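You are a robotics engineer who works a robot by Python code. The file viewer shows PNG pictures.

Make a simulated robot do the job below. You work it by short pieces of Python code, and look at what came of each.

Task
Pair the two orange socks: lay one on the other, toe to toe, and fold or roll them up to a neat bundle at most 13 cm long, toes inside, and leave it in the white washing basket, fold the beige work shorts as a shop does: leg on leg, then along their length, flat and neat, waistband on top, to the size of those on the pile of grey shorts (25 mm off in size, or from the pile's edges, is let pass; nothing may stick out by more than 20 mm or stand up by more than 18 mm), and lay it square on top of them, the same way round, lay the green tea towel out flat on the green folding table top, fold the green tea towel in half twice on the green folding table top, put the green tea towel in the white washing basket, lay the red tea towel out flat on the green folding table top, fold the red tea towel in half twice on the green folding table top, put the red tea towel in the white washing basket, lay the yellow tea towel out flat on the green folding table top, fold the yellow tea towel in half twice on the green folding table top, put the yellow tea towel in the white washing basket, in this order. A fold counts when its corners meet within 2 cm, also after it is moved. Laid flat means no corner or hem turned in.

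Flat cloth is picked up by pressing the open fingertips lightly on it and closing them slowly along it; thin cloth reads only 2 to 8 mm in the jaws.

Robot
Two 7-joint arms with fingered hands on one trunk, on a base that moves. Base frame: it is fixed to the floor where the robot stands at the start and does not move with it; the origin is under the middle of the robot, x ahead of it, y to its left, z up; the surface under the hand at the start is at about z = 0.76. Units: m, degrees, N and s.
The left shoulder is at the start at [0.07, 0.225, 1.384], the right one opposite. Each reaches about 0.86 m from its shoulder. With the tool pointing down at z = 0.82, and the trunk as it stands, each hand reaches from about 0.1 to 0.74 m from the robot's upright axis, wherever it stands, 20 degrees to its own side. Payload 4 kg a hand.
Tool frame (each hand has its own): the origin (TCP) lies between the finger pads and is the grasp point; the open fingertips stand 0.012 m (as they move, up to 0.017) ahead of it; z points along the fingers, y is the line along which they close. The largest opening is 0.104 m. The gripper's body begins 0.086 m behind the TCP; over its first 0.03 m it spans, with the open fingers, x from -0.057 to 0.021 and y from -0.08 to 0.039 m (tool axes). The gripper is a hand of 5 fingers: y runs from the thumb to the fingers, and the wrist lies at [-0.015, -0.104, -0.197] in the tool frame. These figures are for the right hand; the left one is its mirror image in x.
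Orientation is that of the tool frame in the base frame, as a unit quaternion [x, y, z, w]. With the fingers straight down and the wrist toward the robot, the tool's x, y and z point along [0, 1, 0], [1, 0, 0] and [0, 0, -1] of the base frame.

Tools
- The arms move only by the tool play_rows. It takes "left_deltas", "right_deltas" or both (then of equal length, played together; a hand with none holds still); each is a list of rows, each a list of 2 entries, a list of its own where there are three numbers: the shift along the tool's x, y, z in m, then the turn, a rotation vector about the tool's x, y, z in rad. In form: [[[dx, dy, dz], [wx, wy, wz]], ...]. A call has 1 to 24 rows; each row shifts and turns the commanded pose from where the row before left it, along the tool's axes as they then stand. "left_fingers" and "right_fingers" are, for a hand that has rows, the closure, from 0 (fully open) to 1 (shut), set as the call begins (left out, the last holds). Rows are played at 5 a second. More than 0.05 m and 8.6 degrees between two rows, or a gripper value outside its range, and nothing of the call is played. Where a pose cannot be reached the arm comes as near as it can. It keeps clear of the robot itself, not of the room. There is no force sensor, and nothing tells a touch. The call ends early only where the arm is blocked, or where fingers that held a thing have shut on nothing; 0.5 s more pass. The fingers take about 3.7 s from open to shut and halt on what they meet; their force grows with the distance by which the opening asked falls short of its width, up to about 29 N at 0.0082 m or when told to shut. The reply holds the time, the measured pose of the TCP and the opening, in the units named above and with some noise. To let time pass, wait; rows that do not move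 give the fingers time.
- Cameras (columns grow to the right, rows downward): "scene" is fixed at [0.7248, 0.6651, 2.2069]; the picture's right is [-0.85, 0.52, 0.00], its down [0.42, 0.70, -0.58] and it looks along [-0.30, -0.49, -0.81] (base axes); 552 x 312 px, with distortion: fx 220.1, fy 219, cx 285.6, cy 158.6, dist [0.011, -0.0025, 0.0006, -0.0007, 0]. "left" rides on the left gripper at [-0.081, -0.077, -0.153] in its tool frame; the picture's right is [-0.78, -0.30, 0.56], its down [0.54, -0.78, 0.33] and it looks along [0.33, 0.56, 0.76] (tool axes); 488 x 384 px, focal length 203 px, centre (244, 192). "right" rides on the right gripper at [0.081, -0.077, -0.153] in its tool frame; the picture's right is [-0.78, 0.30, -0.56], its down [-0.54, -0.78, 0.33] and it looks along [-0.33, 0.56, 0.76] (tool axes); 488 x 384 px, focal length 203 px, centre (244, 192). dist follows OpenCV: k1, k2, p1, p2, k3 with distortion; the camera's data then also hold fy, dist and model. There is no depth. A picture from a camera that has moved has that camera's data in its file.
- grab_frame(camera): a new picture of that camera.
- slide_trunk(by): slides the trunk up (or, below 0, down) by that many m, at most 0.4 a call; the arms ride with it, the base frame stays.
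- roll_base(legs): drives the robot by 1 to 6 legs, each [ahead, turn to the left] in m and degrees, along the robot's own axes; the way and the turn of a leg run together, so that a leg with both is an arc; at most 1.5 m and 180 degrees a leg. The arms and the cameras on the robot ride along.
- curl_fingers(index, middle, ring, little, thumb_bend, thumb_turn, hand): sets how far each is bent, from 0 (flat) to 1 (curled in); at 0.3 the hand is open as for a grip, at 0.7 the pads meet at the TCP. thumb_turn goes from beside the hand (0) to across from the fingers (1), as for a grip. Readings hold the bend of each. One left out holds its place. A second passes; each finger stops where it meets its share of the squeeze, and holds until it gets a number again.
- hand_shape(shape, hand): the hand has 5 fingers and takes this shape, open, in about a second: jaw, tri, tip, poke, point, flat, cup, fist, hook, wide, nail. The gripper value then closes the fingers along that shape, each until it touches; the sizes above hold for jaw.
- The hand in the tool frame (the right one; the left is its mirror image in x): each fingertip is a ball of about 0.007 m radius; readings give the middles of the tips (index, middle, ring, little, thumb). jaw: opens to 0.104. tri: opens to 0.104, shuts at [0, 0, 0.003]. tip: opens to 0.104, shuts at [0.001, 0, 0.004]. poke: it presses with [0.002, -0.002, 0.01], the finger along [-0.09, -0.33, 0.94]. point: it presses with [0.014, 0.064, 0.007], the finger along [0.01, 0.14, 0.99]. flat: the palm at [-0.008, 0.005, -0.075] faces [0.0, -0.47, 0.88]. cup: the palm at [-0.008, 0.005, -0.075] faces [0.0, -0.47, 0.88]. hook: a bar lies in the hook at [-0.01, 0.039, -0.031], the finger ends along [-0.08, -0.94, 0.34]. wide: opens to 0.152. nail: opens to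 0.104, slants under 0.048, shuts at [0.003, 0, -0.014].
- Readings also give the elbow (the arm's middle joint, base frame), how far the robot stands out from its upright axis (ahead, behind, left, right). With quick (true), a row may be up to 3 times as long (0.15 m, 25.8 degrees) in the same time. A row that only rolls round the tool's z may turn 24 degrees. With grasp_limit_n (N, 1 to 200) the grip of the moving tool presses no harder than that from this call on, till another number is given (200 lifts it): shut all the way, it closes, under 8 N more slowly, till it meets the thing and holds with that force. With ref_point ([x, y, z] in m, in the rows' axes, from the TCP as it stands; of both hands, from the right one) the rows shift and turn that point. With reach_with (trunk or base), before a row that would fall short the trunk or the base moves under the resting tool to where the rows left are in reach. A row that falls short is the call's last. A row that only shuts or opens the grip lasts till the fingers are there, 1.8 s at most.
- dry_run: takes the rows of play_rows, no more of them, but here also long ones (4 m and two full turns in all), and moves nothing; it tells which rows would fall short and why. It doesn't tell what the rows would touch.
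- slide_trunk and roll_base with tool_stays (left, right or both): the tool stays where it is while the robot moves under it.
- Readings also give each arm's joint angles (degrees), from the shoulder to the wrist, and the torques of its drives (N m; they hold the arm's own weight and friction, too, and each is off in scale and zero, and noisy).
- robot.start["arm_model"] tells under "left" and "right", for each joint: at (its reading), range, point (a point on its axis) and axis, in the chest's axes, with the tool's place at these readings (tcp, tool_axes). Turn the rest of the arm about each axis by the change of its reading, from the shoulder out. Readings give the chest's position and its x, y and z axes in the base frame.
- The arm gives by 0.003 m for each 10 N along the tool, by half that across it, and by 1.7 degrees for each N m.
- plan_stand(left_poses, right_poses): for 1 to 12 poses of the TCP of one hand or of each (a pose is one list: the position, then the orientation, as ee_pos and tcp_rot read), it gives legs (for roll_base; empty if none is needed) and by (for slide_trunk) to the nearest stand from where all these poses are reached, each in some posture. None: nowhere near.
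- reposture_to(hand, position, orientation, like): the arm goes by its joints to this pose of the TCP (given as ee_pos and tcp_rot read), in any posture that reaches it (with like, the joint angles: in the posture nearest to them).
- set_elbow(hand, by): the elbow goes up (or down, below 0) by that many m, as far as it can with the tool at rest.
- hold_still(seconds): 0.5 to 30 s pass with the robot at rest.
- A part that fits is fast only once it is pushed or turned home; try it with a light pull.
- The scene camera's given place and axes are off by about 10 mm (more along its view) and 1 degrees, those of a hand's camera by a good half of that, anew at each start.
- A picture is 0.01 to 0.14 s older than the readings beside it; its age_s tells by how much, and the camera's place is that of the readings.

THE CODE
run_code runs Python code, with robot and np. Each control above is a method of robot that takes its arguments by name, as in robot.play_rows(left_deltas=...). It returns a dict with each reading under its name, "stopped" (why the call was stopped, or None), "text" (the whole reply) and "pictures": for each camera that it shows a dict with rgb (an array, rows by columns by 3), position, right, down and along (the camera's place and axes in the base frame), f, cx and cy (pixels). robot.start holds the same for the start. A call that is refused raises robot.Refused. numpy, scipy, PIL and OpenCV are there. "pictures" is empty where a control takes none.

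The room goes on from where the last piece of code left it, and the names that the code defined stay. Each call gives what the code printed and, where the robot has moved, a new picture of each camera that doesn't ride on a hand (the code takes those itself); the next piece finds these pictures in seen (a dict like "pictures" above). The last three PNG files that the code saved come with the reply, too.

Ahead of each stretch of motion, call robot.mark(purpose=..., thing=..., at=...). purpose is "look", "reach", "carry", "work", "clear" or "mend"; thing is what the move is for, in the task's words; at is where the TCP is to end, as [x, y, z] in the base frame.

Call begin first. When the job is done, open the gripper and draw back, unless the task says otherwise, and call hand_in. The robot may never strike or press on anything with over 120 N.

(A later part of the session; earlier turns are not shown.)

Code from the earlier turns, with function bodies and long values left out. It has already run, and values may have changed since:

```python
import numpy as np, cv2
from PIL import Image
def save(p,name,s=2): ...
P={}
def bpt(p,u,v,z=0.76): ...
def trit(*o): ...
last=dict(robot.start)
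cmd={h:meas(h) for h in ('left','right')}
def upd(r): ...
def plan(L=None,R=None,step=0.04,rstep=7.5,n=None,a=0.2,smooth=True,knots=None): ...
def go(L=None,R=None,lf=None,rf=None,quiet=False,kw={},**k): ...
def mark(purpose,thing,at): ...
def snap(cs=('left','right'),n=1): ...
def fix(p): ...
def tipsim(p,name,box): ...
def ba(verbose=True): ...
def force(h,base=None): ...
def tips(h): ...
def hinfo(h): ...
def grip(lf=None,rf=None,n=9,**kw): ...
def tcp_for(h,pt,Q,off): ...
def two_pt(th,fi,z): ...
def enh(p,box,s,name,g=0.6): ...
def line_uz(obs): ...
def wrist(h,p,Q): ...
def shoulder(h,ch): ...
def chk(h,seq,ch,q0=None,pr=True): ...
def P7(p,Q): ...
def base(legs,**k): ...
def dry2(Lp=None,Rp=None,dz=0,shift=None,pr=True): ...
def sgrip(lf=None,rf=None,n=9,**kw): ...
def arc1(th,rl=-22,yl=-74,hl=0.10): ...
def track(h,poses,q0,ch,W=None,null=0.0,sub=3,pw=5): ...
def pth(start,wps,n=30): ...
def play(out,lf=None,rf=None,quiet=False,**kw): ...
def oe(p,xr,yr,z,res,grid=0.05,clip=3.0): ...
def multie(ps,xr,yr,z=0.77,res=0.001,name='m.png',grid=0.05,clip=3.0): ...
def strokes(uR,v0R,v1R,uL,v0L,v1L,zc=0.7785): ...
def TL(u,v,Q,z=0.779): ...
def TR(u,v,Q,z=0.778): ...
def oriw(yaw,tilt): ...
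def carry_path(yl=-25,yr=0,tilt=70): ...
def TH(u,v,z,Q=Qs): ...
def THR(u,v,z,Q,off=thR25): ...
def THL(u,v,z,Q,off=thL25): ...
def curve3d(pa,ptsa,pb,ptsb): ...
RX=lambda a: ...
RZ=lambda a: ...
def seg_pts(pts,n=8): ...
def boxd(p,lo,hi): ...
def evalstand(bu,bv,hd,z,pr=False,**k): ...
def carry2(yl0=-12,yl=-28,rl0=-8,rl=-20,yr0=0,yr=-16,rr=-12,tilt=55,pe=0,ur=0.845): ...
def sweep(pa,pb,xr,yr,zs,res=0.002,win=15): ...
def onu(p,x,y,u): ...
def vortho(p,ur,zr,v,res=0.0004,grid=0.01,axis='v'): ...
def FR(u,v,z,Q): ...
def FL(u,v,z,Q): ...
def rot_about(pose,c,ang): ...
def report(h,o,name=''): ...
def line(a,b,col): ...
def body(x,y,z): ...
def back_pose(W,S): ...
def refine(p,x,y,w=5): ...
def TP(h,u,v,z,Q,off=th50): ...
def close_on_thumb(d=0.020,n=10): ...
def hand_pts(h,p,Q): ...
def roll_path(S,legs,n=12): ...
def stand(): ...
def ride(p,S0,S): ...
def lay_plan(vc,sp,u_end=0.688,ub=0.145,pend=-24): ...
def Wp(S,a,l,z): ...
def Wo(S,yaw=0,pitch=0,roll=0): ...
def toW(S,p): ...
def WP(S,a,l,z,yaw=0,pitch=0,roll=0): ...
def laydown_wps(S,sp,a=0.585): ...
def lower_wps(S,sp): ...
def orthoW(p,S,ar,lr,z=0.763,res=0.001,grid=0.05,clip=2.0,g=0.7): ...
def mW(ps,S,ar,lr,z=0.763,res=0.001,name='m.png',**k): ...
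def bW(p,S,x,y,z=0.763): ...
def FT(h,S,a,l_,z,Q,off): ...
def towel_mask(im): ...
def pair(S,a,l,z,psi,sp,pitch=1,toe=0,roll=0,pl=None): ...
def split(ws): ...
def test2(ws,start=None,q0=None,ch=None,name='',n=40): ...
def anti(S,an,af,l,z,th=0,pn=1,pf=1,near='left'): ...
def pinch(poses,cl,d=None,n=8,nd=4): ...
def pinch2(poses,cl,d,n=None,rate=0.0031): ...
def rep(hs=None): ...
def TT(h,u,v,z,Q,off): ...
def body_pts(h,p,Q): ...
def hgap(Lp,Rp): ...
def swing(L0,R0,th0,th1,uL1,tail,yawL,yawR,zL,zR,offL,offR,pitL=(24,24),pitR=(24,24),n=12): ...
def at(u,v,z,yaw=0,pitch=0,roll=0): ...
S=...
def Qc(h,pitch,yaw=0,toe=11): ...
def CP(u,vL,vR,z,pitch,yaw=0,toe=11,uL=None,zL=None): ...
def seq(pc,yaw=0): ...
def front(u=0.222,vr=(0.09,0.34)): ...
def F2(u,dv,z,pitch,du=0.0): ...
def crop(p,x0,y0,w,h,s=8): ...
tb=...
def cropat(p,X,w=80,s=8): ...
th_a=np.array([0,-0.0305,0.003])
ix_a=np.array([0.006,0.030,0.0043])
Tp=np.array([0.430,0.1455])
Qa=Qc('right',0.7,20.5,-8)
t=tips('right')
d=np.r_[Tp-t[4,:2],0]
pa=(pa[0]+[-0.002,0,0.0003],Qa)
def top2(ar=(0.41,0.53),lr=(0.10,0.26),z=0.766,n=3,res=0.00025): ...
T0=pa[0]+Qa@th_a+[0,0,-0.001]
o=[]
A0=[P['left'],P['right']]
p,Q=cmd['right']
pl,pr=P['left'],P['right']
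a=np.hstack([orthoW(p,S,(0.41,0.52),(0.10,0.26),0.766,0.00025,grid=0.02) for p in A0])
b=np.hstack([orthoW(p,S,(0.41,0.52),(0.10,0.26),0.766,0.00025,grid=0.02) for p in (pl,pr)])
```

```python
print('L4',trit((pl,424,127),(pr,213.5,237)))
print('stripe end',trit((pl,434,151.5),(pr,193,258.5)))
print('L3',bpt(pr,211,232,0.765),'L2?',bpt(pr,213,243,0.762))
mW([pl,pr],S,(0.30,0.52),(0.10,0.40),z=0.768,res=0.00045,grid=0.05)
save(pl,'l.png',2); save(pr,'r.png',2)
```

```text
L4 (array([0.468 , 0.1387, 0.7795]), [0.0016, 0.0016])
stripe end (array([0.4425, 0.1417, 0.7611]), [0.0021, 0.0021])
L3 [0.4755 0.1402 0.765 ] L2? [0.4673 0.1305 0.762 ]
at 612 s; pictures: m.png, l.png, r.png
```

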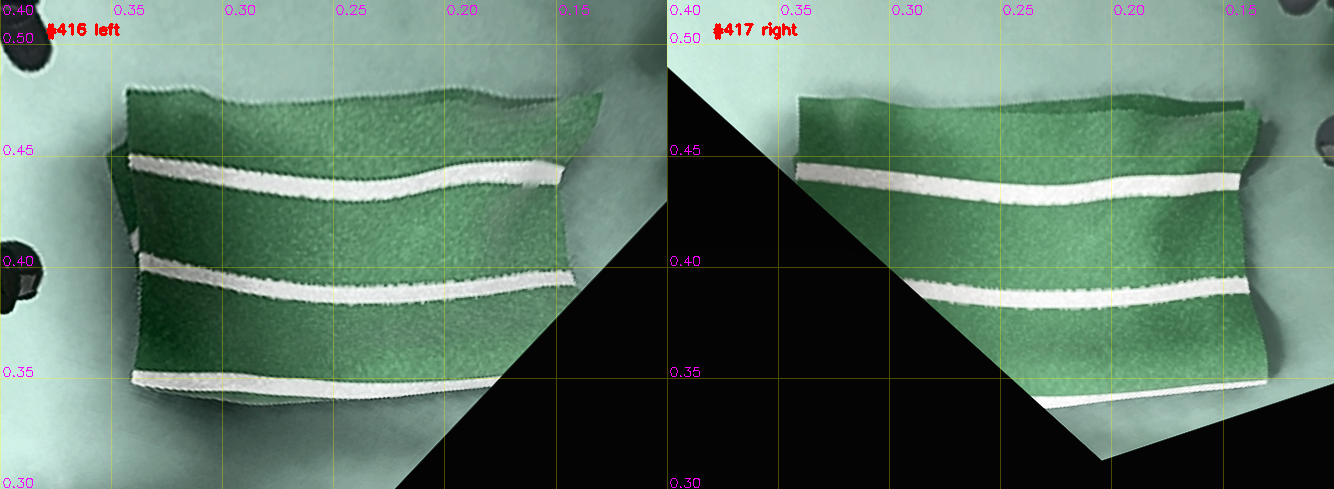

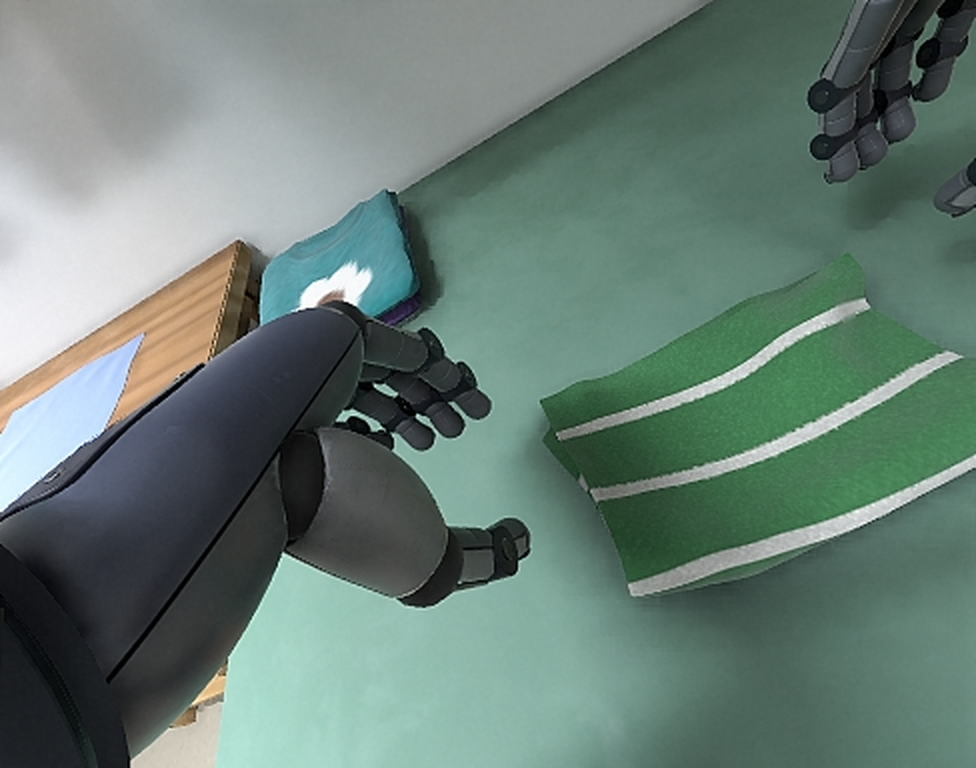

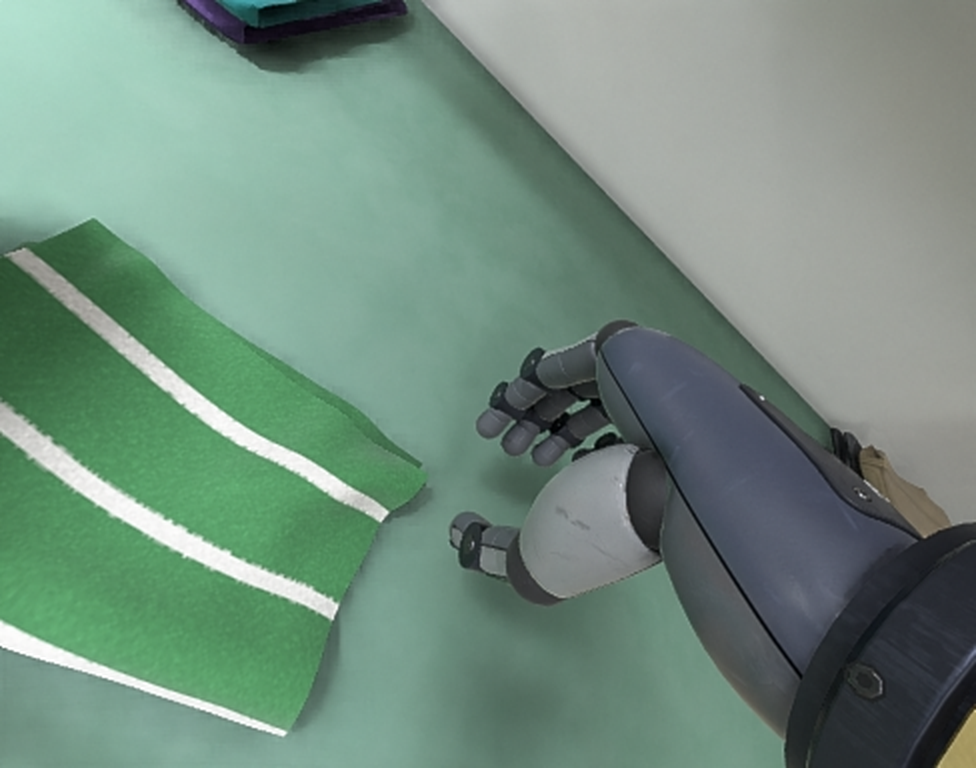

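```python
print('top crease corner',trit((pl,541/2,400/2),(pr,93/2,218/2)), 'bulge',bpt(pl,543/2,441/2,0.768))
mark('mend','green tea towel',[0.455,0.343,0.771])
thl=np.array([0,-0.018,0.003]); ixl=np.array([-0.006,0.0175,0.0045])
Ql=Qc('left',3,-15,-5); pL=TT('left',0.439,0.348,0.7605,Ql,thl); print(pL[0],'index',pL[0]+Ql@ixl)
thr=np.array([0,-0.025,0.003]); Qr=Qc('right',24,20,10); pR=TT('right',0.458,0.148,0.7615,Qr,thr)
Lw=[(pL[0]+[0,0,0.05],Ql),(pL[0]+[0,0,0.030],Ql)]; Rw=[(pR[0]+[0,0,0.04],Qr),(pR[0]+[0,0,0.03],Qr)]
o=plan(Lw,Rw,n=7); g=min(hgap(o['left'],o['right']),hgap([pL],[pR])); print(g)
if g>0.02 and dry2(o['left'],o['right']):
    play(o,lf=0.79); tb={h:np.array(last[h+'_joint torques']) for h in cmd}; rep()
    snap(n=4); pl,pr=P['left'],P['right']; mW([pl,pr],S,(0.38,0.52),(0.26,0.40),z=0.768,res=0.00025,grid=0.02)
    Image.fromarray(np.hstack([cropat(p,[0.45,0.345,0.77],100,6) for p in (pl,pr)])).save('c.png')
```

```text
top crease corner (array([0.4774, 0.3414, 0.7691]), [0.0016, 0.0016]) bulge [0.4496 0.352  0.768 ]
[0.4561 0.3431 0.7714] index [0.4718 0.3331 0.7673]
0.06878626288662106
   every row is in reach
left T [0.4568 0.3428 0.8008] ypr [-15.1   2.9   4.9] err mm [ 0.6 -0.3 -0.6] gap 0.022 elbow [0.193 0.625 1.085] q [61.0, 28.0, -91.1, 86.8, 25.2, -55.0, 63.5]
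right T [0.4797 0.1546 0.8114] ypr [20.  23.9 10.2] err mm [ 1.2 -0.3  0. ] gap 0.0358 elbow [ 0.057 -0.093  0.955] q [21.5, 25.2, -34.5, 86.2, 32.8, -29.6, 10.0]
 t 613.9 base [-0.074, 0.2837, -14.1] chest [-0.1395  0.2627  1.2308] stopped None
left F [0. 0. 0.] dz mm -0.6 [[0.4728, 0.3323, 0.7969], [0.4772, 0.3491, 0.7985], [0.4391, 0.3482, 0.7969]]
right F [0. 0. 0.] dz mm 0.0 [[0.5003, 0.1685, 0.8184], [0.5069, 0.1537, 0.8163], [0.4585, 0.1466, 0.7988]]
at 614 s; pictures: scene, m.png, c.png
```

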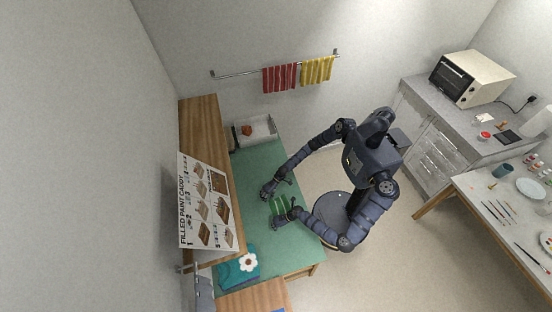

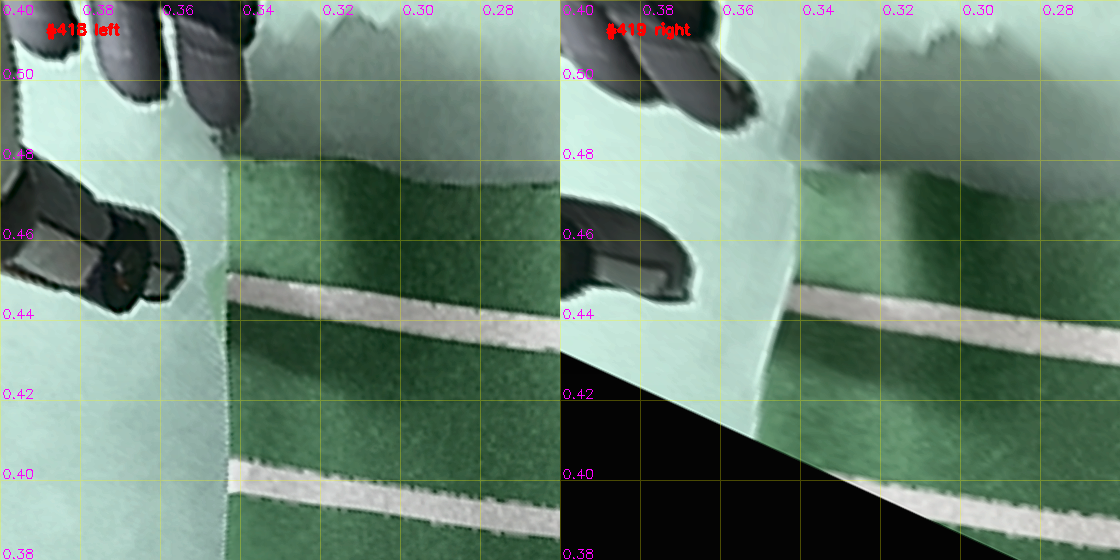

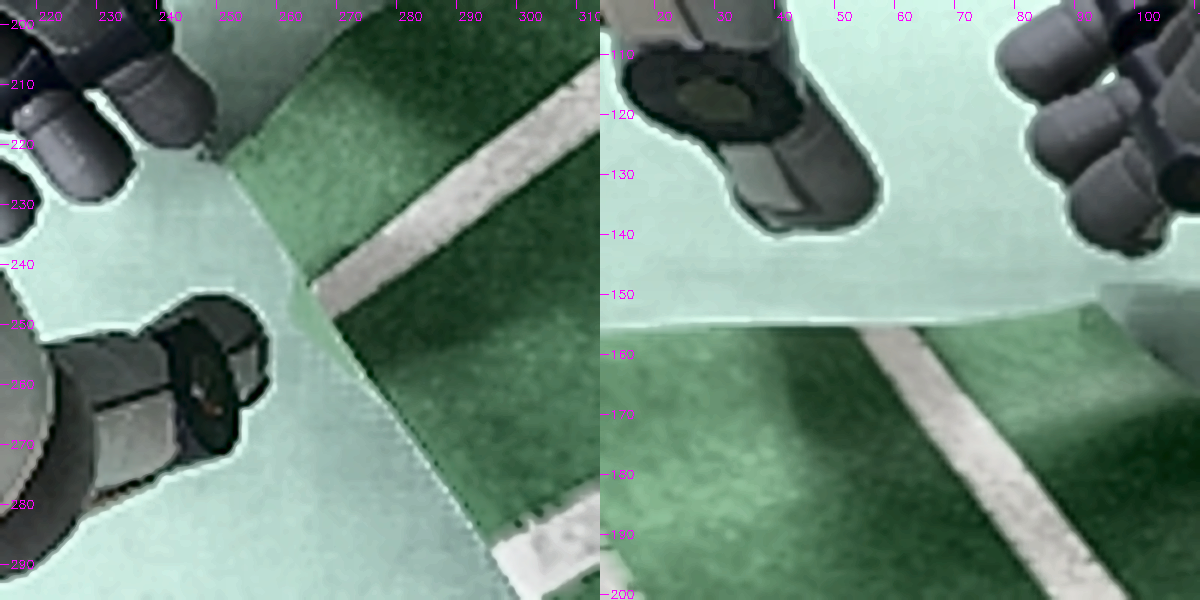

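```python
pL=(pL[0]+[0.001,-0.0015,-0.0005],Ql)
go([pL],[pR],n=5); rep(); hinfo('left')
fl=force('left',tb['left'])[2]
if -12<fl<-2:
    r=upd(robot.curl_fingers(index=0.74,hand='left')); rep(['left'])
snap(n=3); pl,pr=P['left'],P['right']; mW([pl,pr],S,(0.32,0.52),(0.10,0.40),z=0.768,res=0.00045,grid=0.05)
Image.fromarray(np.hstack([cropat(p,[0.45,0.345,0.77],100,6) for p in (pl,pr)])).save('c.png')
```

```text
left T [0.4573 0.3407 0.7738] ypr [-14.9   3.    4.9] err mm [ 0.2 -0.9  2.9] gap 0.0224 elbow [0.191 0.615 1.074] q [59.2, 26.1, -92.5, 82.3, 23.0, -51.7, 65.1]
right T [0.4782 0.1545 0.7831] ypr [20.1 24.  10.1] err mm [-0.4 -0.4  1.7] gap 0.0358 elbow [ 0.056 -0.088  0.952] q [21.3, 24.4, -36.3, 81.3, 34.0, -24.7, 8.0]
 t 615.4 base [-0.074, 0.2838, -14.1] chest [-0.1411  0.2625  1.2306] stopped None
left F [ 2.3 -1.5 -6. ] dz mm 2.9 [[0.4729, 0.3308, 0.77], [0.4778, 0.347, 0.7715], [0.4378, 0.3468, 0.7698]]
right F [ 3.4  1.3 -4. ] dz mm 1.7 [[0.4988, 0.1684, 0.7901], [0.5054, 0.1536, 0.788], [0.4579, 0.148, 0.77]]
left tips tool [[-0.0059, 0.0174, 0.0042], [0.011, 0.018, 0.0042], [0.0265, 0.0173, -0.0003], [0.0431, 0.0219, -0.012], [0.0006, -0.0206, 0.003]] bend [0.62, 0.62, 0.62, 0.61, 0.61, 1.0] 
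   tip bottom z [0.763  0.7645 0.7703 0.7836 0.7628] tau [14.97, 0.83, 4.99, 2.11, -0.17, 0.15, 0.03]
left F [ 3.9 -2.1 -7.4] dz mm 2.7 [[0.4533, 0.3361, 0.7748], [0.4777, 0.3469, 0.7713], [0.4402, 0.3457, 0.7701]]
at 616 s; pictures: scene, m.png, c.png
```

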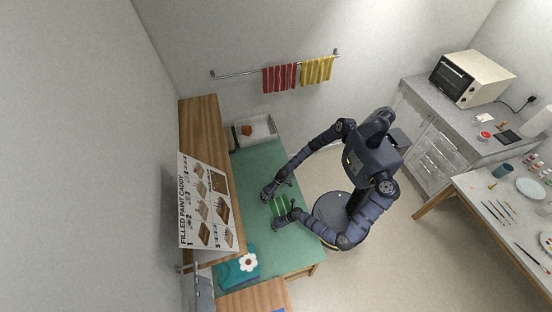

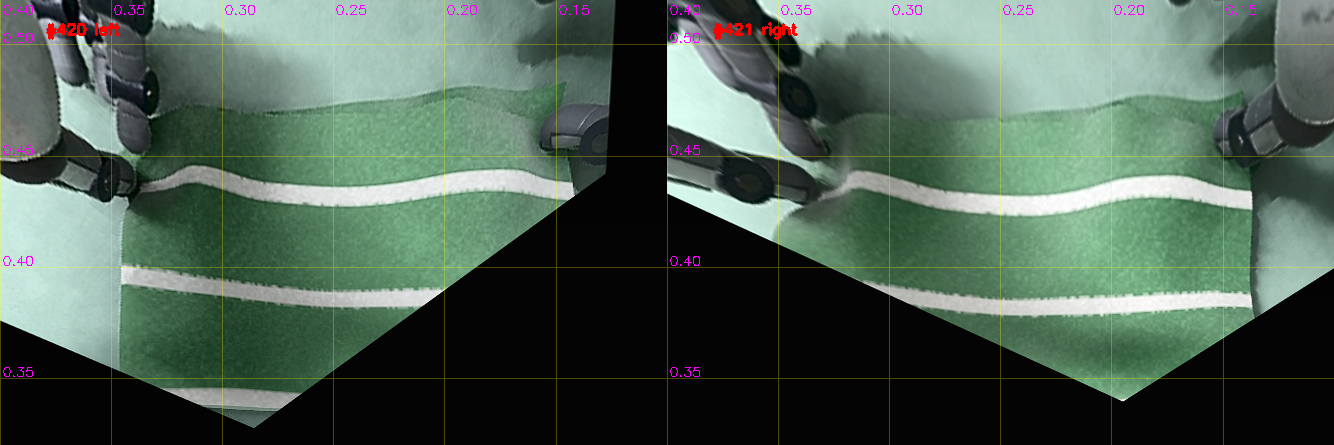

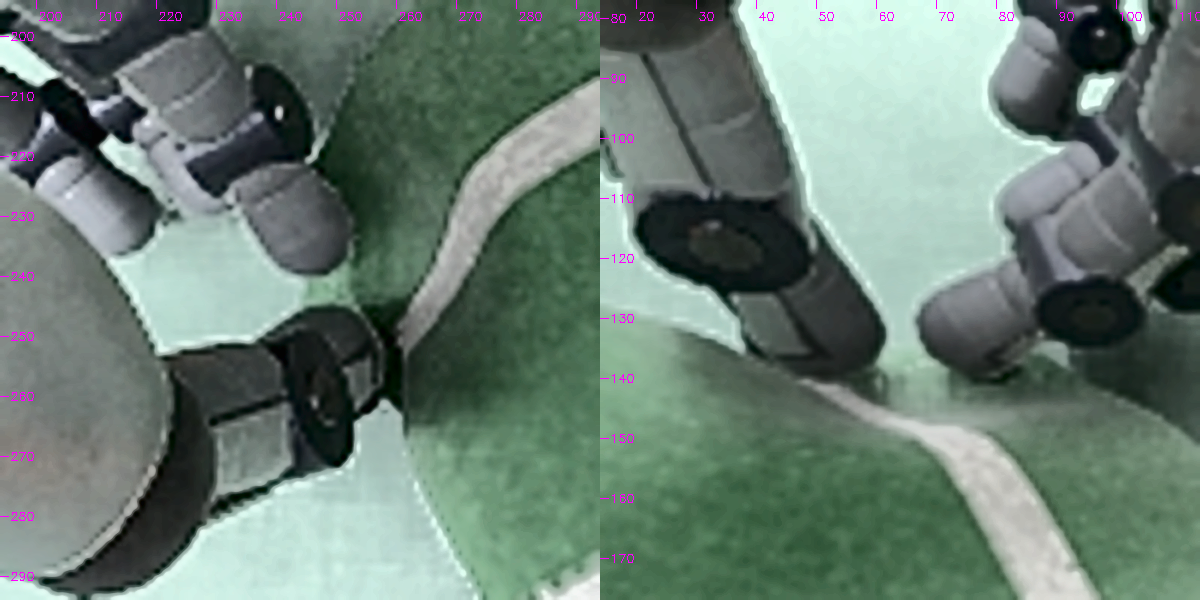

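```python
mark('clear','green tea towel',[0.42,0.37,0.86])
go([(pL[0]+[0.002,0.002,0.03],Ql),(np.array([0.425,0.385,0.855]),Qc('left',3,-5,10))],[(pR[0]+[0,0,0.025],Qr),(np.array([0.475,0.115,0.845]),Qc('right',10,15,12))],n=7)
snap(n=5); pl,pr=P['left'],P['right']; mW([pl,pr],S,(0.30,0.52),(0.10,0.40),z=0.768,res=0.00045,grid=0.05)
Image.fromarray(np.vstack([np.hstack([cropat(p,X,80,6) for p in (pl,pr)]) for X in ([0.455,0.345,0.77],[0.47,0.14,0.77])])).save('c.png')
```

```text
left T [0.4247 0.3845 0.8552] ypr [ -5.    3.2 -10.2] err mm [-0.3 -0.5  0.2] gap 0.0024 elbow [0.15  0.7   1.103] q [59.5, 43.2, -84.5, 102.7, 30.2, -52.8, 73.4]
right T [0.4755 0.1149 0.8453] ypr [14.9 10.1 12.2] err mm [ 0.5 -0.1  0.3] gap 0.0352 elbow [ 0.08  -0.109  0.975] q [27.1, 28.2, -31.4, 90.3, 37.3, -51.5, 16.2]
 t 618.3 base [-0.074, 0.2837, -14.1] chest [-0.1397  0.2625  1.2307] stopped None
at 618 s; pictures: scene, m.png, c.png
```

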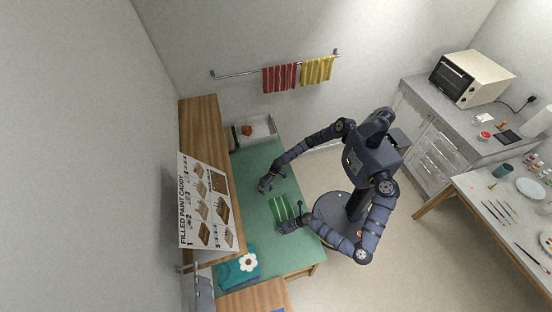

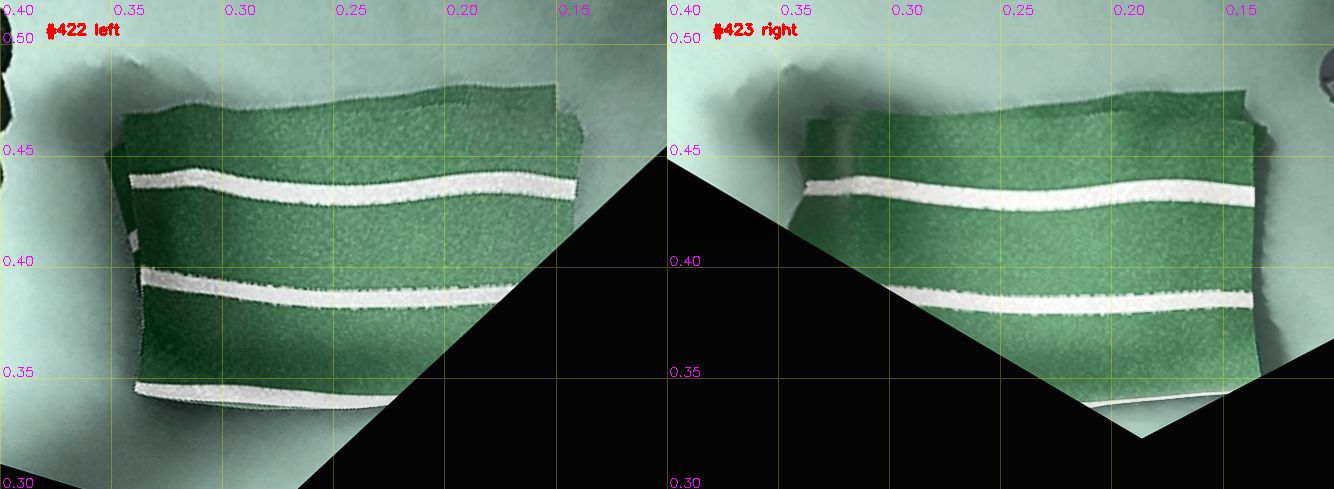

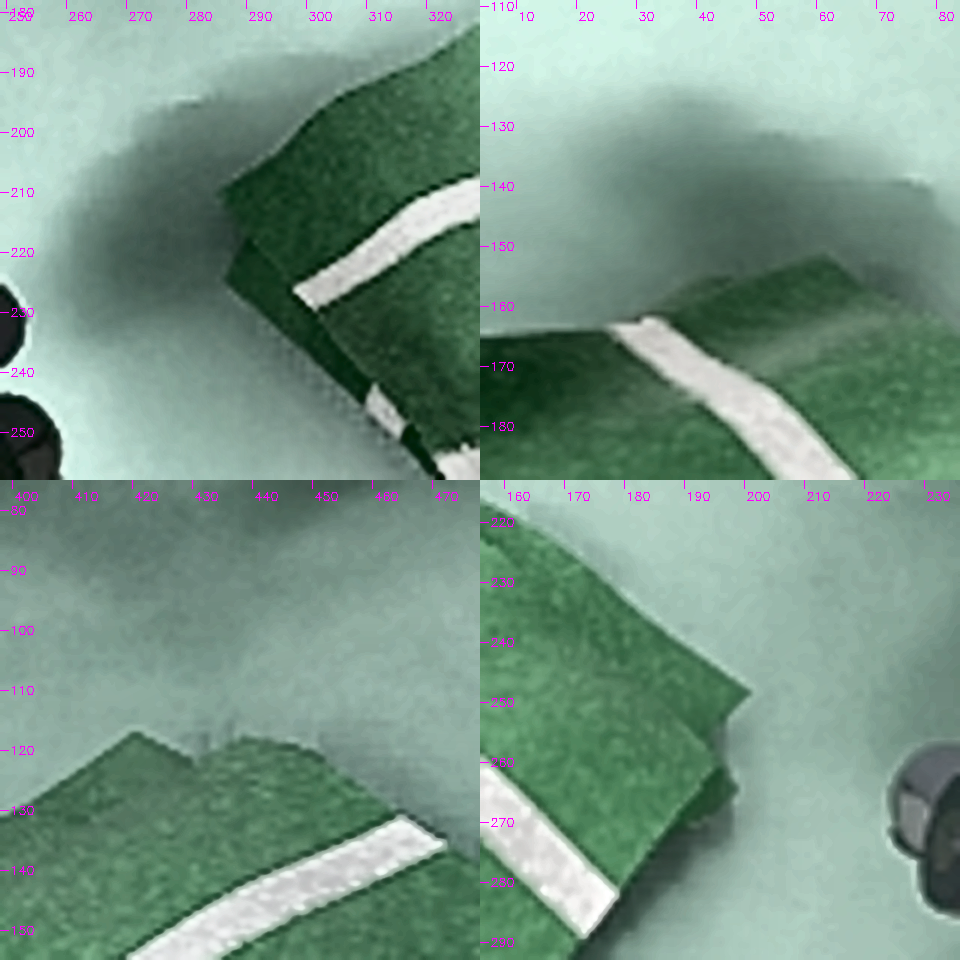

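```python
for nm,a,b in (('L3',(420.5,117),(201,248.3)),('L4',(437.5,118),(195,259)),('L2',(450,120.5),(199,264.5)),('crease top',(285,210),(61.5,151.5)),('crease bottom',(286.5,224.5),(44,155.5))):
    print(nm,trit((pl,*a),(pr,*b)), bpt(pr,*b,0.765).round(4), bpt(pl,*a,0.765).round(4))
snap(('right',),8); pr=P['right']
Image.fromarray(cropat(pr,[0.465,0.138,0.765],50,16)).save('c.png')
```

```text
L3 (array([0.4878, 0.1405, 0.7549]), [0.0016, 0.0016]) [0.4811 0.1401 0.765 ] [0.4837 0.1481 0.765 ]
L4 (array([0.4695, 0.1381, 0.7628]), [0.002, 0.002]) [0.4664 0.1378 0.765 ] [0.4706 0.1395 0.765 ]
L2 (array([0.4647, 0.13  , 0.7592]), [0.0019, 0.0019]) [0.4643 0.1303 0.765 ] [0.4598 0.1354 0.765 ]
crease top (array([0.4719, 0.3451, 0.7596]), [0.0017, 0.0017]) [0.4677 0.3395 0.765 ] [0.4708 0.3451 0.765 ]
crease bottom (array([0.457 , 0.3537, 0.7529]), [0.0007, 0.0007]) [0.4518 0.3426 0.765 ] [0.4522 0.353  0.765 ]
at 618 s; pictures: c.png
```

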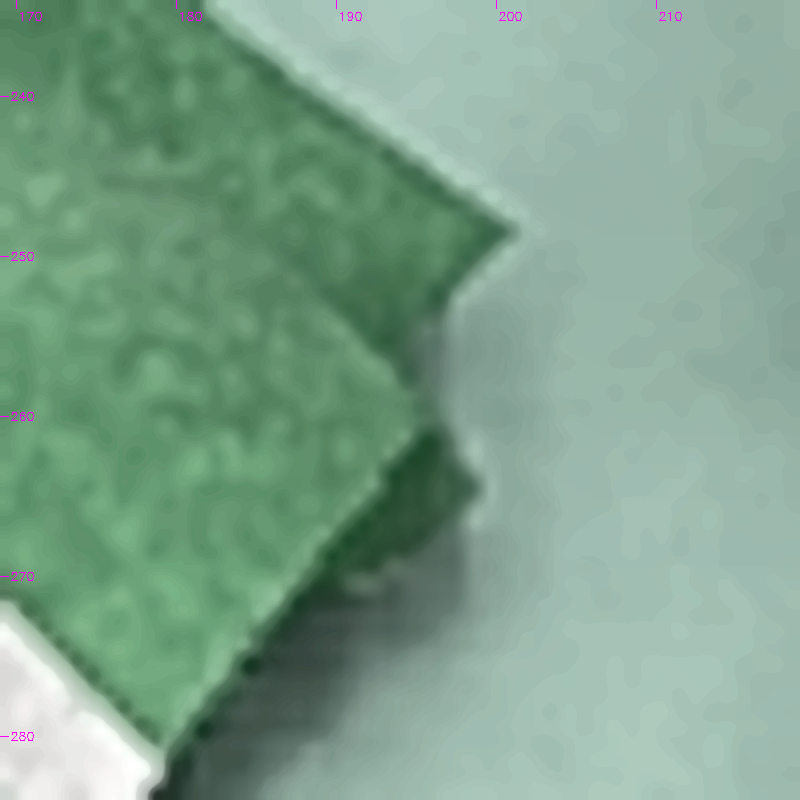

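```python
from scipy.optimize import minimize_scalar, minimize
def trail(body,P0,path):
    "rigid patch (points body, world now) pulled at P0 along path; returns turn angles (deg)"
    rel=body-P0; th=0; out=[]; Pp=np.array(P0)
    for Pn in path:
        d=Pn-Pp; r=rel@RZ(np.degrees(th))[:2,:2].T
        f=lambda w: np.linalg.norm(d+w*np.c_[-r[:,1],r[:,0]],axis=1).sum()
        th+=minimize_scalar(f,bounds=(-0.3,0.3),method='bounded').x; out.append(np.degrees(th)); Pp=Pn
    return np.array(out)
U,V=np.meshgrid(np.linspace(0.345,0.468,8),np.linspace(0.14,0.335,12)); body=np.c_[U.ravel(),V.ravel()]
P0=np.array([0.355,0.178])
def bez(P0,a,b,c,n=60):
    t=np.linspace(0,1,n+1)[1:,None]; return (1-t)**3*P0+3*(1-t)**2*t*np.array(a)+3*(1-t)*t*t*np.array(b)+t**3*np.array(c)
for a,b,c in (((0.28,0.20),(0.235,0.30),(0.254,0.42)),((0.28,0.20),(0.24,0.28),(0.254,0.38)),((0.29,0.205),(0.245,0.29),(0.254,0.40))):
    pa_=bez(P0,a,b,c); th=trail(body,P0,pa_); print(c,th[5::6].round(0),'umin',pa_[:,0].min().round(3))
```

```text
(0.254, 0.42) [  -9.  -18.  -27.  -37.  -48.  -59.  -70.  -82.  -94. -107.] umin 0.25
(0.254, 0.38) [ -9. -17. -26. -35. -44. -53. -62. -73. -83. -94.] umin 0.251
(0.254, 0.4) [ -8. -17. -25. -34. -44. -54. -64. -75. -87. -98.] umin 0.253
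at 618 s; pictures: none, as the robot has not moved
```

```python
mark('reach','green tea towel',[0.338,0.176,0.773])
Qp=Qc('left',4,0,2); pP=(np.array([0.3375,0.176,0.7728]),Qp)
Lw=[(np.array([0.36,0.25,0.845]),Qc('left',4,0,6)),(pP[0]+[0,0.004,0.05],Qp),(pP[0]+[0,0,0.030],Qp)]
Rw=[(np.array([0.38,-0.02,0.86]),Qc('right',20,20,12)),(np.array([0.26,-0.07,0.85]),Qc('right',35,30,12))]
o=plan(Lw,Rw,step=0.03); g=hgap(o['left'],o['right']); print(len(o['left']),g)
if g>0.025 and dry2(o['left'],o['right']):
    play(o,lf=0.72,rf=0.4); tb={h:np.array(last[h+'_joint torques']) for h in cmd}; rep()
    snap(n=3); pl,pr=P['left'],P['right']; save(pl,'l.png',2); save(pr,'r.png',2)
    Image.fromarray(vortho(pr,(0.29,0.51),(0.745,0.815),0.137,res=0.0002)).save('m.png')
```

```text
13 0.1353896673383523
   every row is in reach
left T [0.3373 0.1748 0.8026] ypr [-0.1  3.9 -2.1] err mm [-0.2 -1.2 -0.2] gap 0.0292 elbow [0.188 0.505 1.026] q [51.6, 6.4, -91.4, 91.7, 10.6, -83.3, 91.6]
right T [ 0.2608 -0.0711  0.8502] ypr [30.1 34.8 11.9] err mm [ 0.8 -1.1  0.2] gap 0.0624 elbow [-0.18  -0.191  1.02 ] q [-32.3, 42.9, 16.4, 104.0, 121.9, -41.2, -76.8]
 t 621.3 base [-0.074, 0.2837, -14.1] chest [-0.1397  0.2622  1.231 ] stopped None
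left F [0. 0. 0.] dz mm -0.2 [[0.3591, 0.1688, 0.8003], [0.3595, 0.1859, 0.7988], [0.3149, 0.1754, 0.7981]]
right F [0. 0. 0.] dz mm 0.2 [[0.2855, -0.0484, 0.8691], [0.2954, -0.0617, 0.8661], [0.2342, -0.0856, 0.8255]]
at 621 s; pictures: scene, l.png, r.png, m.png
```

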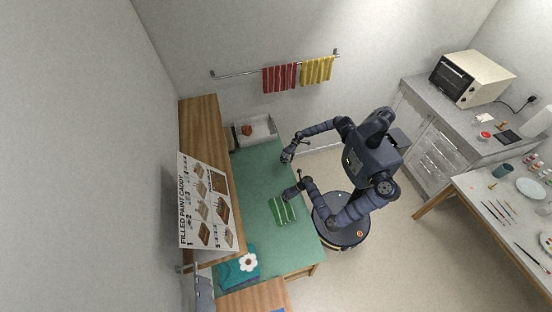

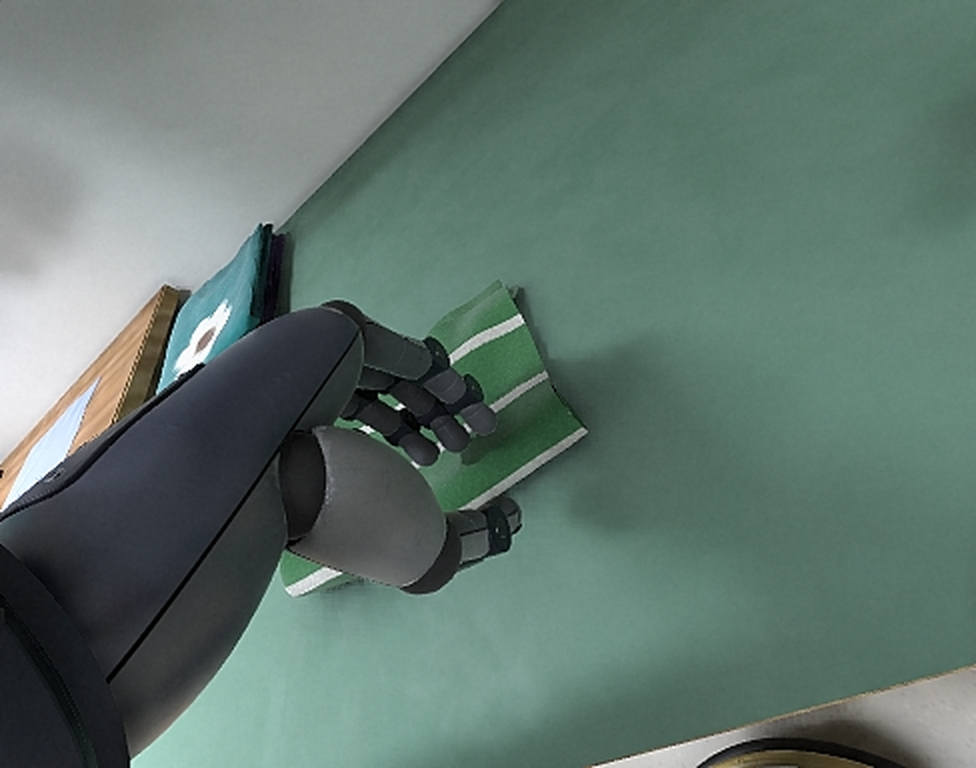

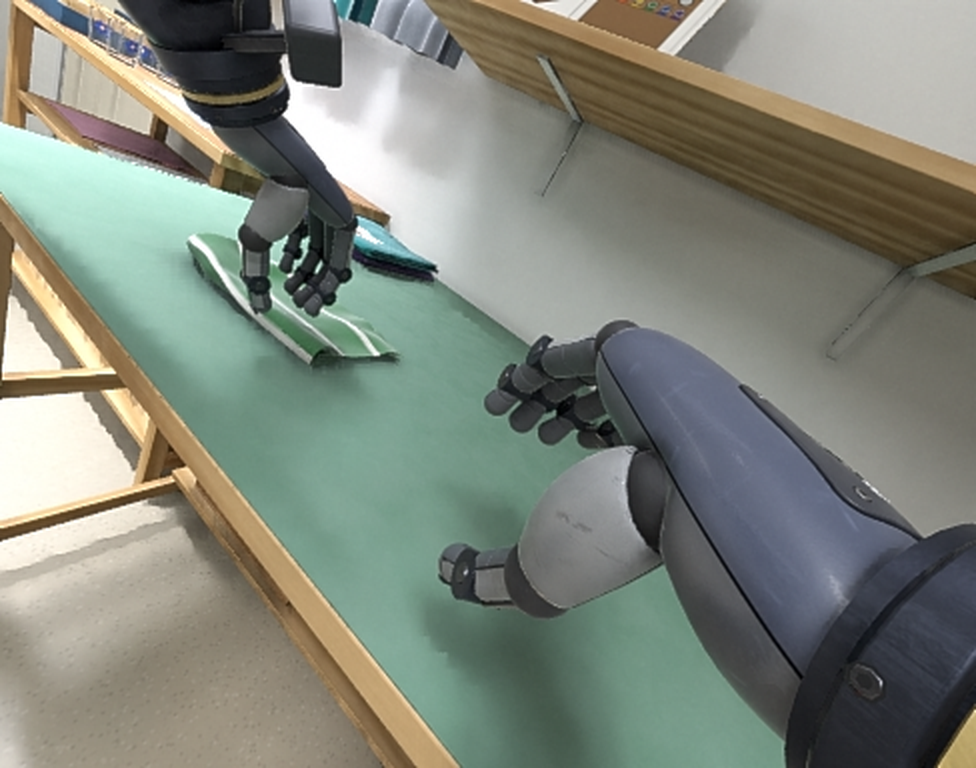

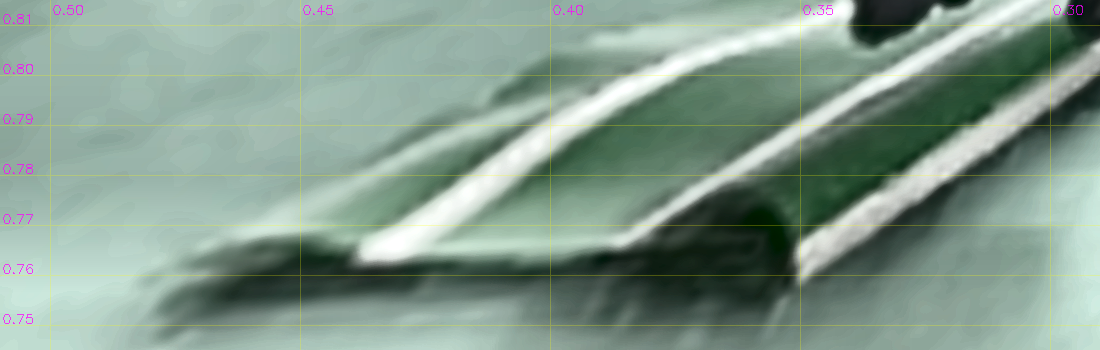

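```python
e1=bpt(pl,587/2,432/2,0.769); e2=bpt(pl,490/2,500/2,0.769); print(e1,e2)
ue=float(np.interp(0.178,[e1[1],e2[1]],[e1[0],e2[0]])); print('extreme',ue)
if 0.33<ue<0.355:
    pP=(np.array([ue+0.020-0.022,0.177,0.7728]),Qp)
    go([pP],n=5); rep(['left'])
    pinch2({'left':pP},{'left':1.0},{'left':0.013},n=9); rep(['left']); print(last['left_finger_gap'])
    snap(n=3); pl,pr=P['left'],P['right']; save(pl,'l.png',2)
    Image.fromarray(cropat(pr,[0.40,0.17,0.77],130,7)).save('c.png')
```

```text
[0.3443 0.1346 0.769 ] [0.3379 0.194  0.769 ]
extreme 0.33961203846709076
left T [0.3383 0.176  0.7738] ypr [-0.1  4.  -2.1] err mm [ 0.7 -1.   1. ] gap 0.0294 elbow [0.182 0.502 1.018] q [49.9, 5.9, -93.3, 87.5, 8.6, -79.4, 93.2]
 t 622.5 base [-0.074, 0.2837, -14.1] chest [-0.1398  0.2623  1.2315] stopped None
left F [-1.  -2.1 -3.9] dz mm 1.0 [[0.3601, 0.17, 0.7715], [0.3605, 0.1871, 0.77], [0.316, 0.1766, 0.7692]]
left F [-2.5  0.1 -3.2] dz mm 1.9 [[0.3533, 0.1687, 0.7724], [0.3531, 0.1877, 0.771], [0.3539, 0.1777, 0.7741]]
0.0
at 625 s; pictures: scene, l.png, c.png
```

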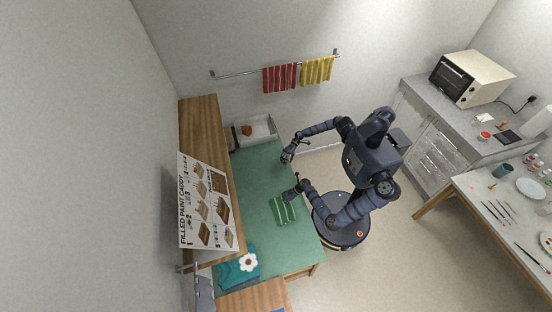

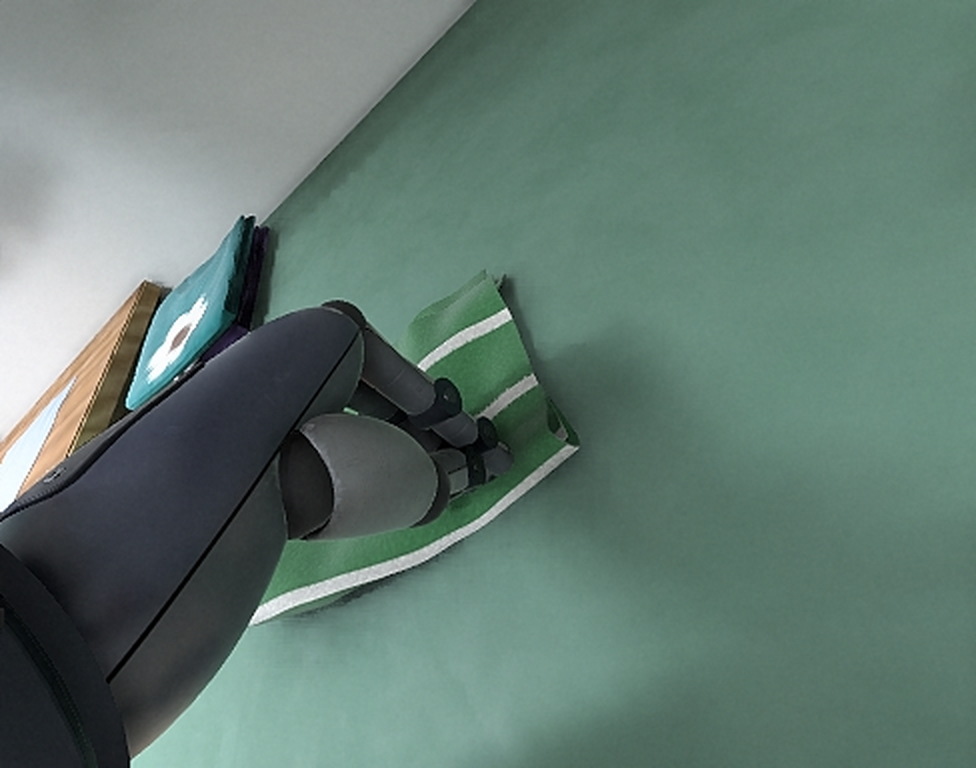

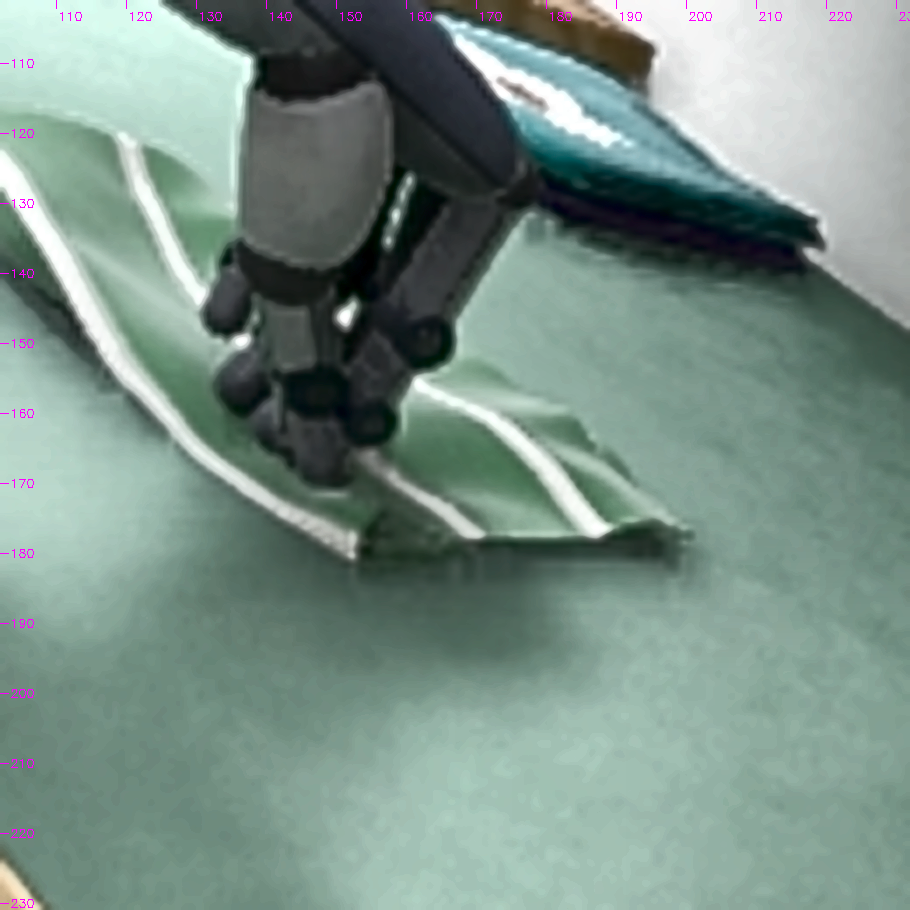

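```python
mark('mend','green tea towel',[0.345,0.19,0.80])
p,Q=cmd['left']
go([(p+[0,0,0.022],Q)],n=3)
try: go([(np.array([0.345,0.19,0.808]),Q)],n=9,lf=0.50)
except RuntimeError as e: print(e)
tb['left']=np.array(last['left_joint torques']); rep(['left'])
snap(n=4); pl,pr=P['left'],P['right']
mW([pl],S,(0.30,0.52),(0.08,0.36),z=0.766,res=0.0003,grid=0.02)
Image.fromarray(np.hstack([cropat(pr,[0.40,0.17,0.77],130,6),cropat(pl,[0.45,0.135,0.765],65,12)])).save('c.png')
```

```text
left T [0.3506 0.1765 0.795 ] ypr [-0.1  3.9 -2.1] err mm [-0.  -0.5 -0.7] gap 0.0 elbow [0.19  0.504 1.03 ] q [52.4, 6.2, -92.0, 88.6, 11.3, -80.4, 91.6]
 t 626.3 base [-0.074, 0.2838, -14.1] chest [-0.1397  0.2623  1.2318] stopped None
left T [0.3454 0.1892 0.8076] ypr [-0.1  3.9 -2.1] err mm [ 0.4 -0.8 -0.4] gap 0.052 elbow [0.192 0.518 1.032] q [52.8, 8.8, -91.3, 93.2, 11.7, -82.5, 91.3]
 t 629.2 base [-0.074, 0.2837, -14.1] chest [-0.1397  0.2623  1.2318] stopped None
left F [0. 0. 0.] dz mm -0.4 [[0.3794, 0.183, 0.8065], [0.3787, 0.2002, 0.8059], [0.311, 0.189, 0.8019]]
at 629 s; pictures: scene, m.png, c.png
```

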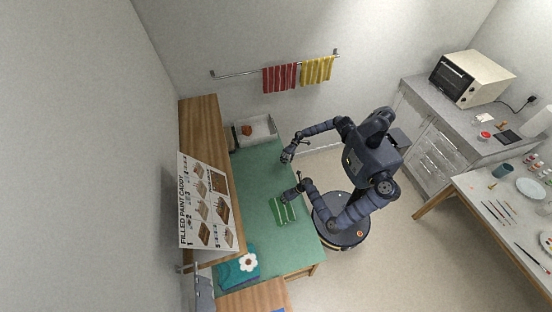

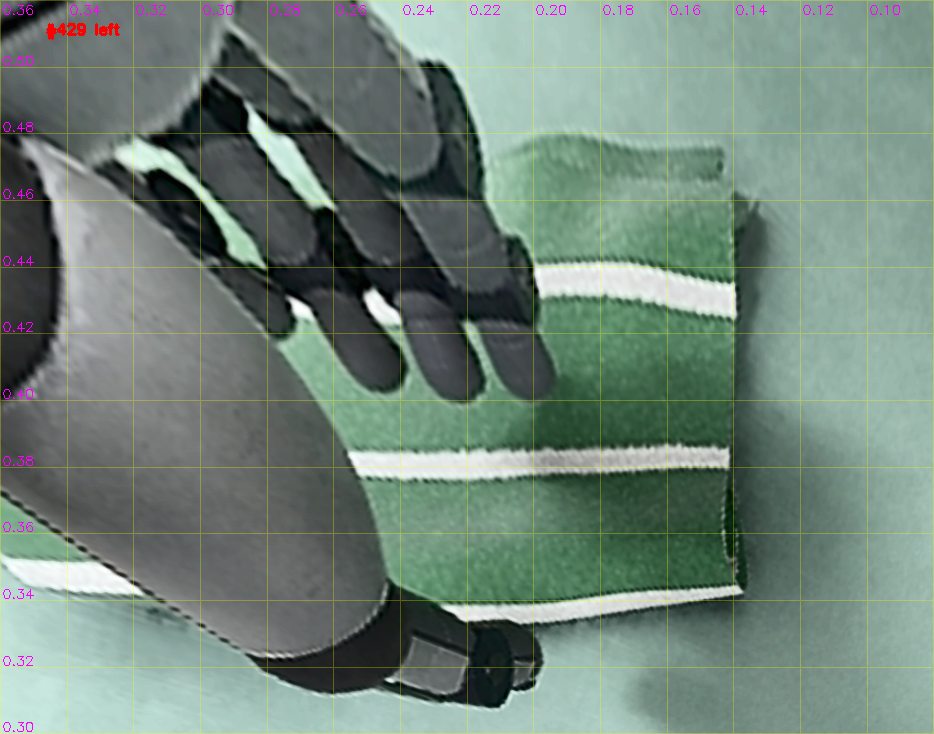

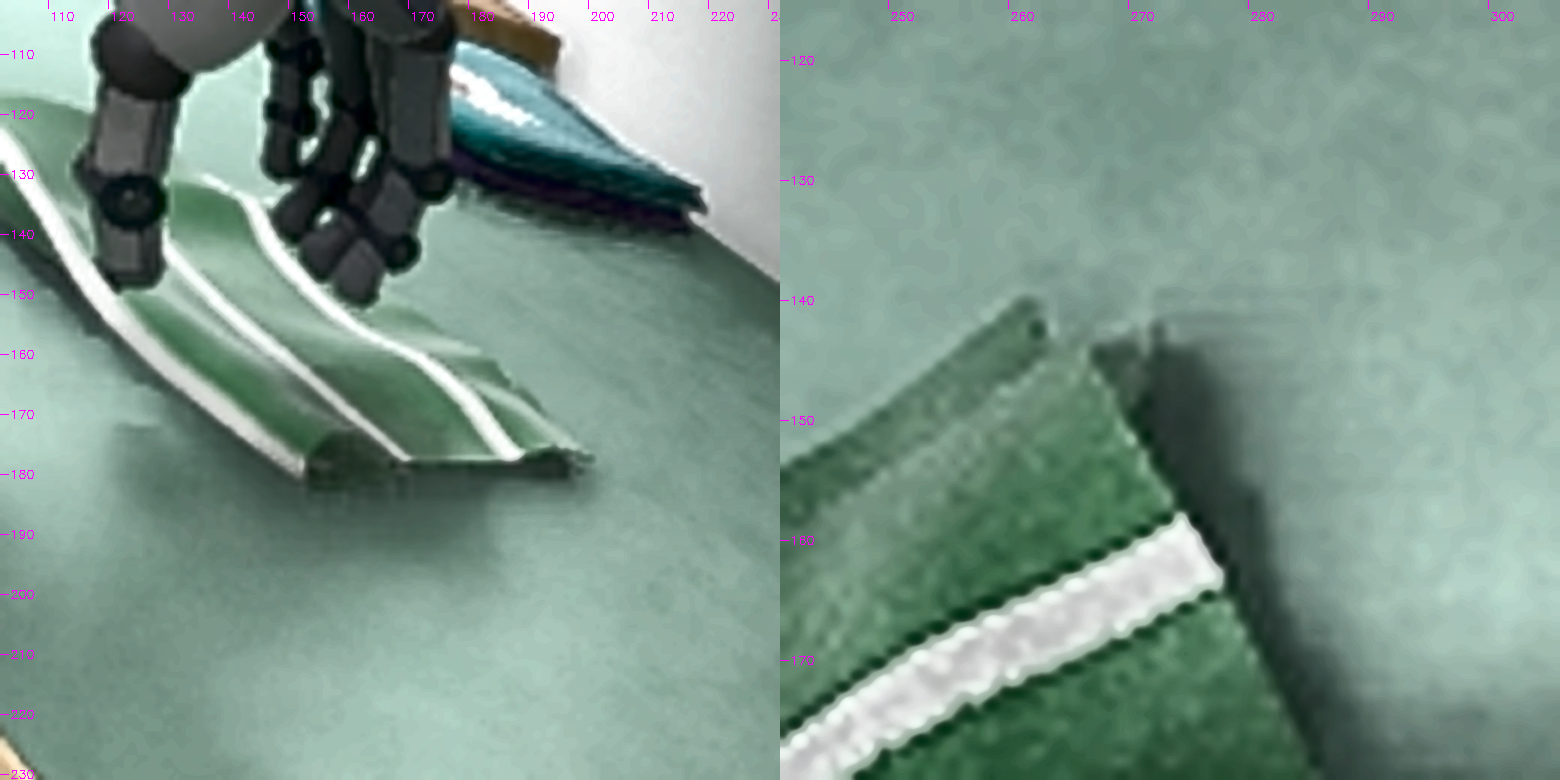

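```python
Qp=Qc('left',2.5,0,2); pP=(np.array([0.3385,0.188,0.7705]),Qp)
go([pP],n=6); rep(['left'])
pinch2({'left':pP},{'left':0.80},{'left':0.017},n=7); rep(['left']); print(last['left_finger_gap'])
snap(n=3); pl,pr=P['left'],P['right']
Image.fromarray(np.hstack([cropat(pr,[0.38,0.17,0.77],110,7),cropat(pl,[0.38,0.16,0.77],154,5)])).save('c.png')
```

```text
left T [0.339  0.1875 0.7729] ypr [-0.   2.4 -2. ] err mm [ 0.5 -0.5  2.4] gap 0.0518 elbow [0.184 0.511 1.021] q [50.7, 7.6, -93.1, 88.6, 10.9, -78.9, 92.5]
 t 630.8 base [-0.074, 0.2838, -14.1] chest [-0.1404  0.2627  1.2309] stopped None
left F [ 0.7 -3.5 -8.2] dz mm 2.4 [[0.373, 0.1814, 0.7709], [0.3725, 0.199, 0.7696], [0.3045, 0.1873, 0.7681]]
left F [ 1.  -0.6 -4.5] dz mm 1.6 [[0.3634, 0.18, 0.7702], [0.3697, 0.1971, 0.7694], [0.3424, 0.1856, 0.7698]]
0.0144
at 633 s; pictures: scene, c.png
```

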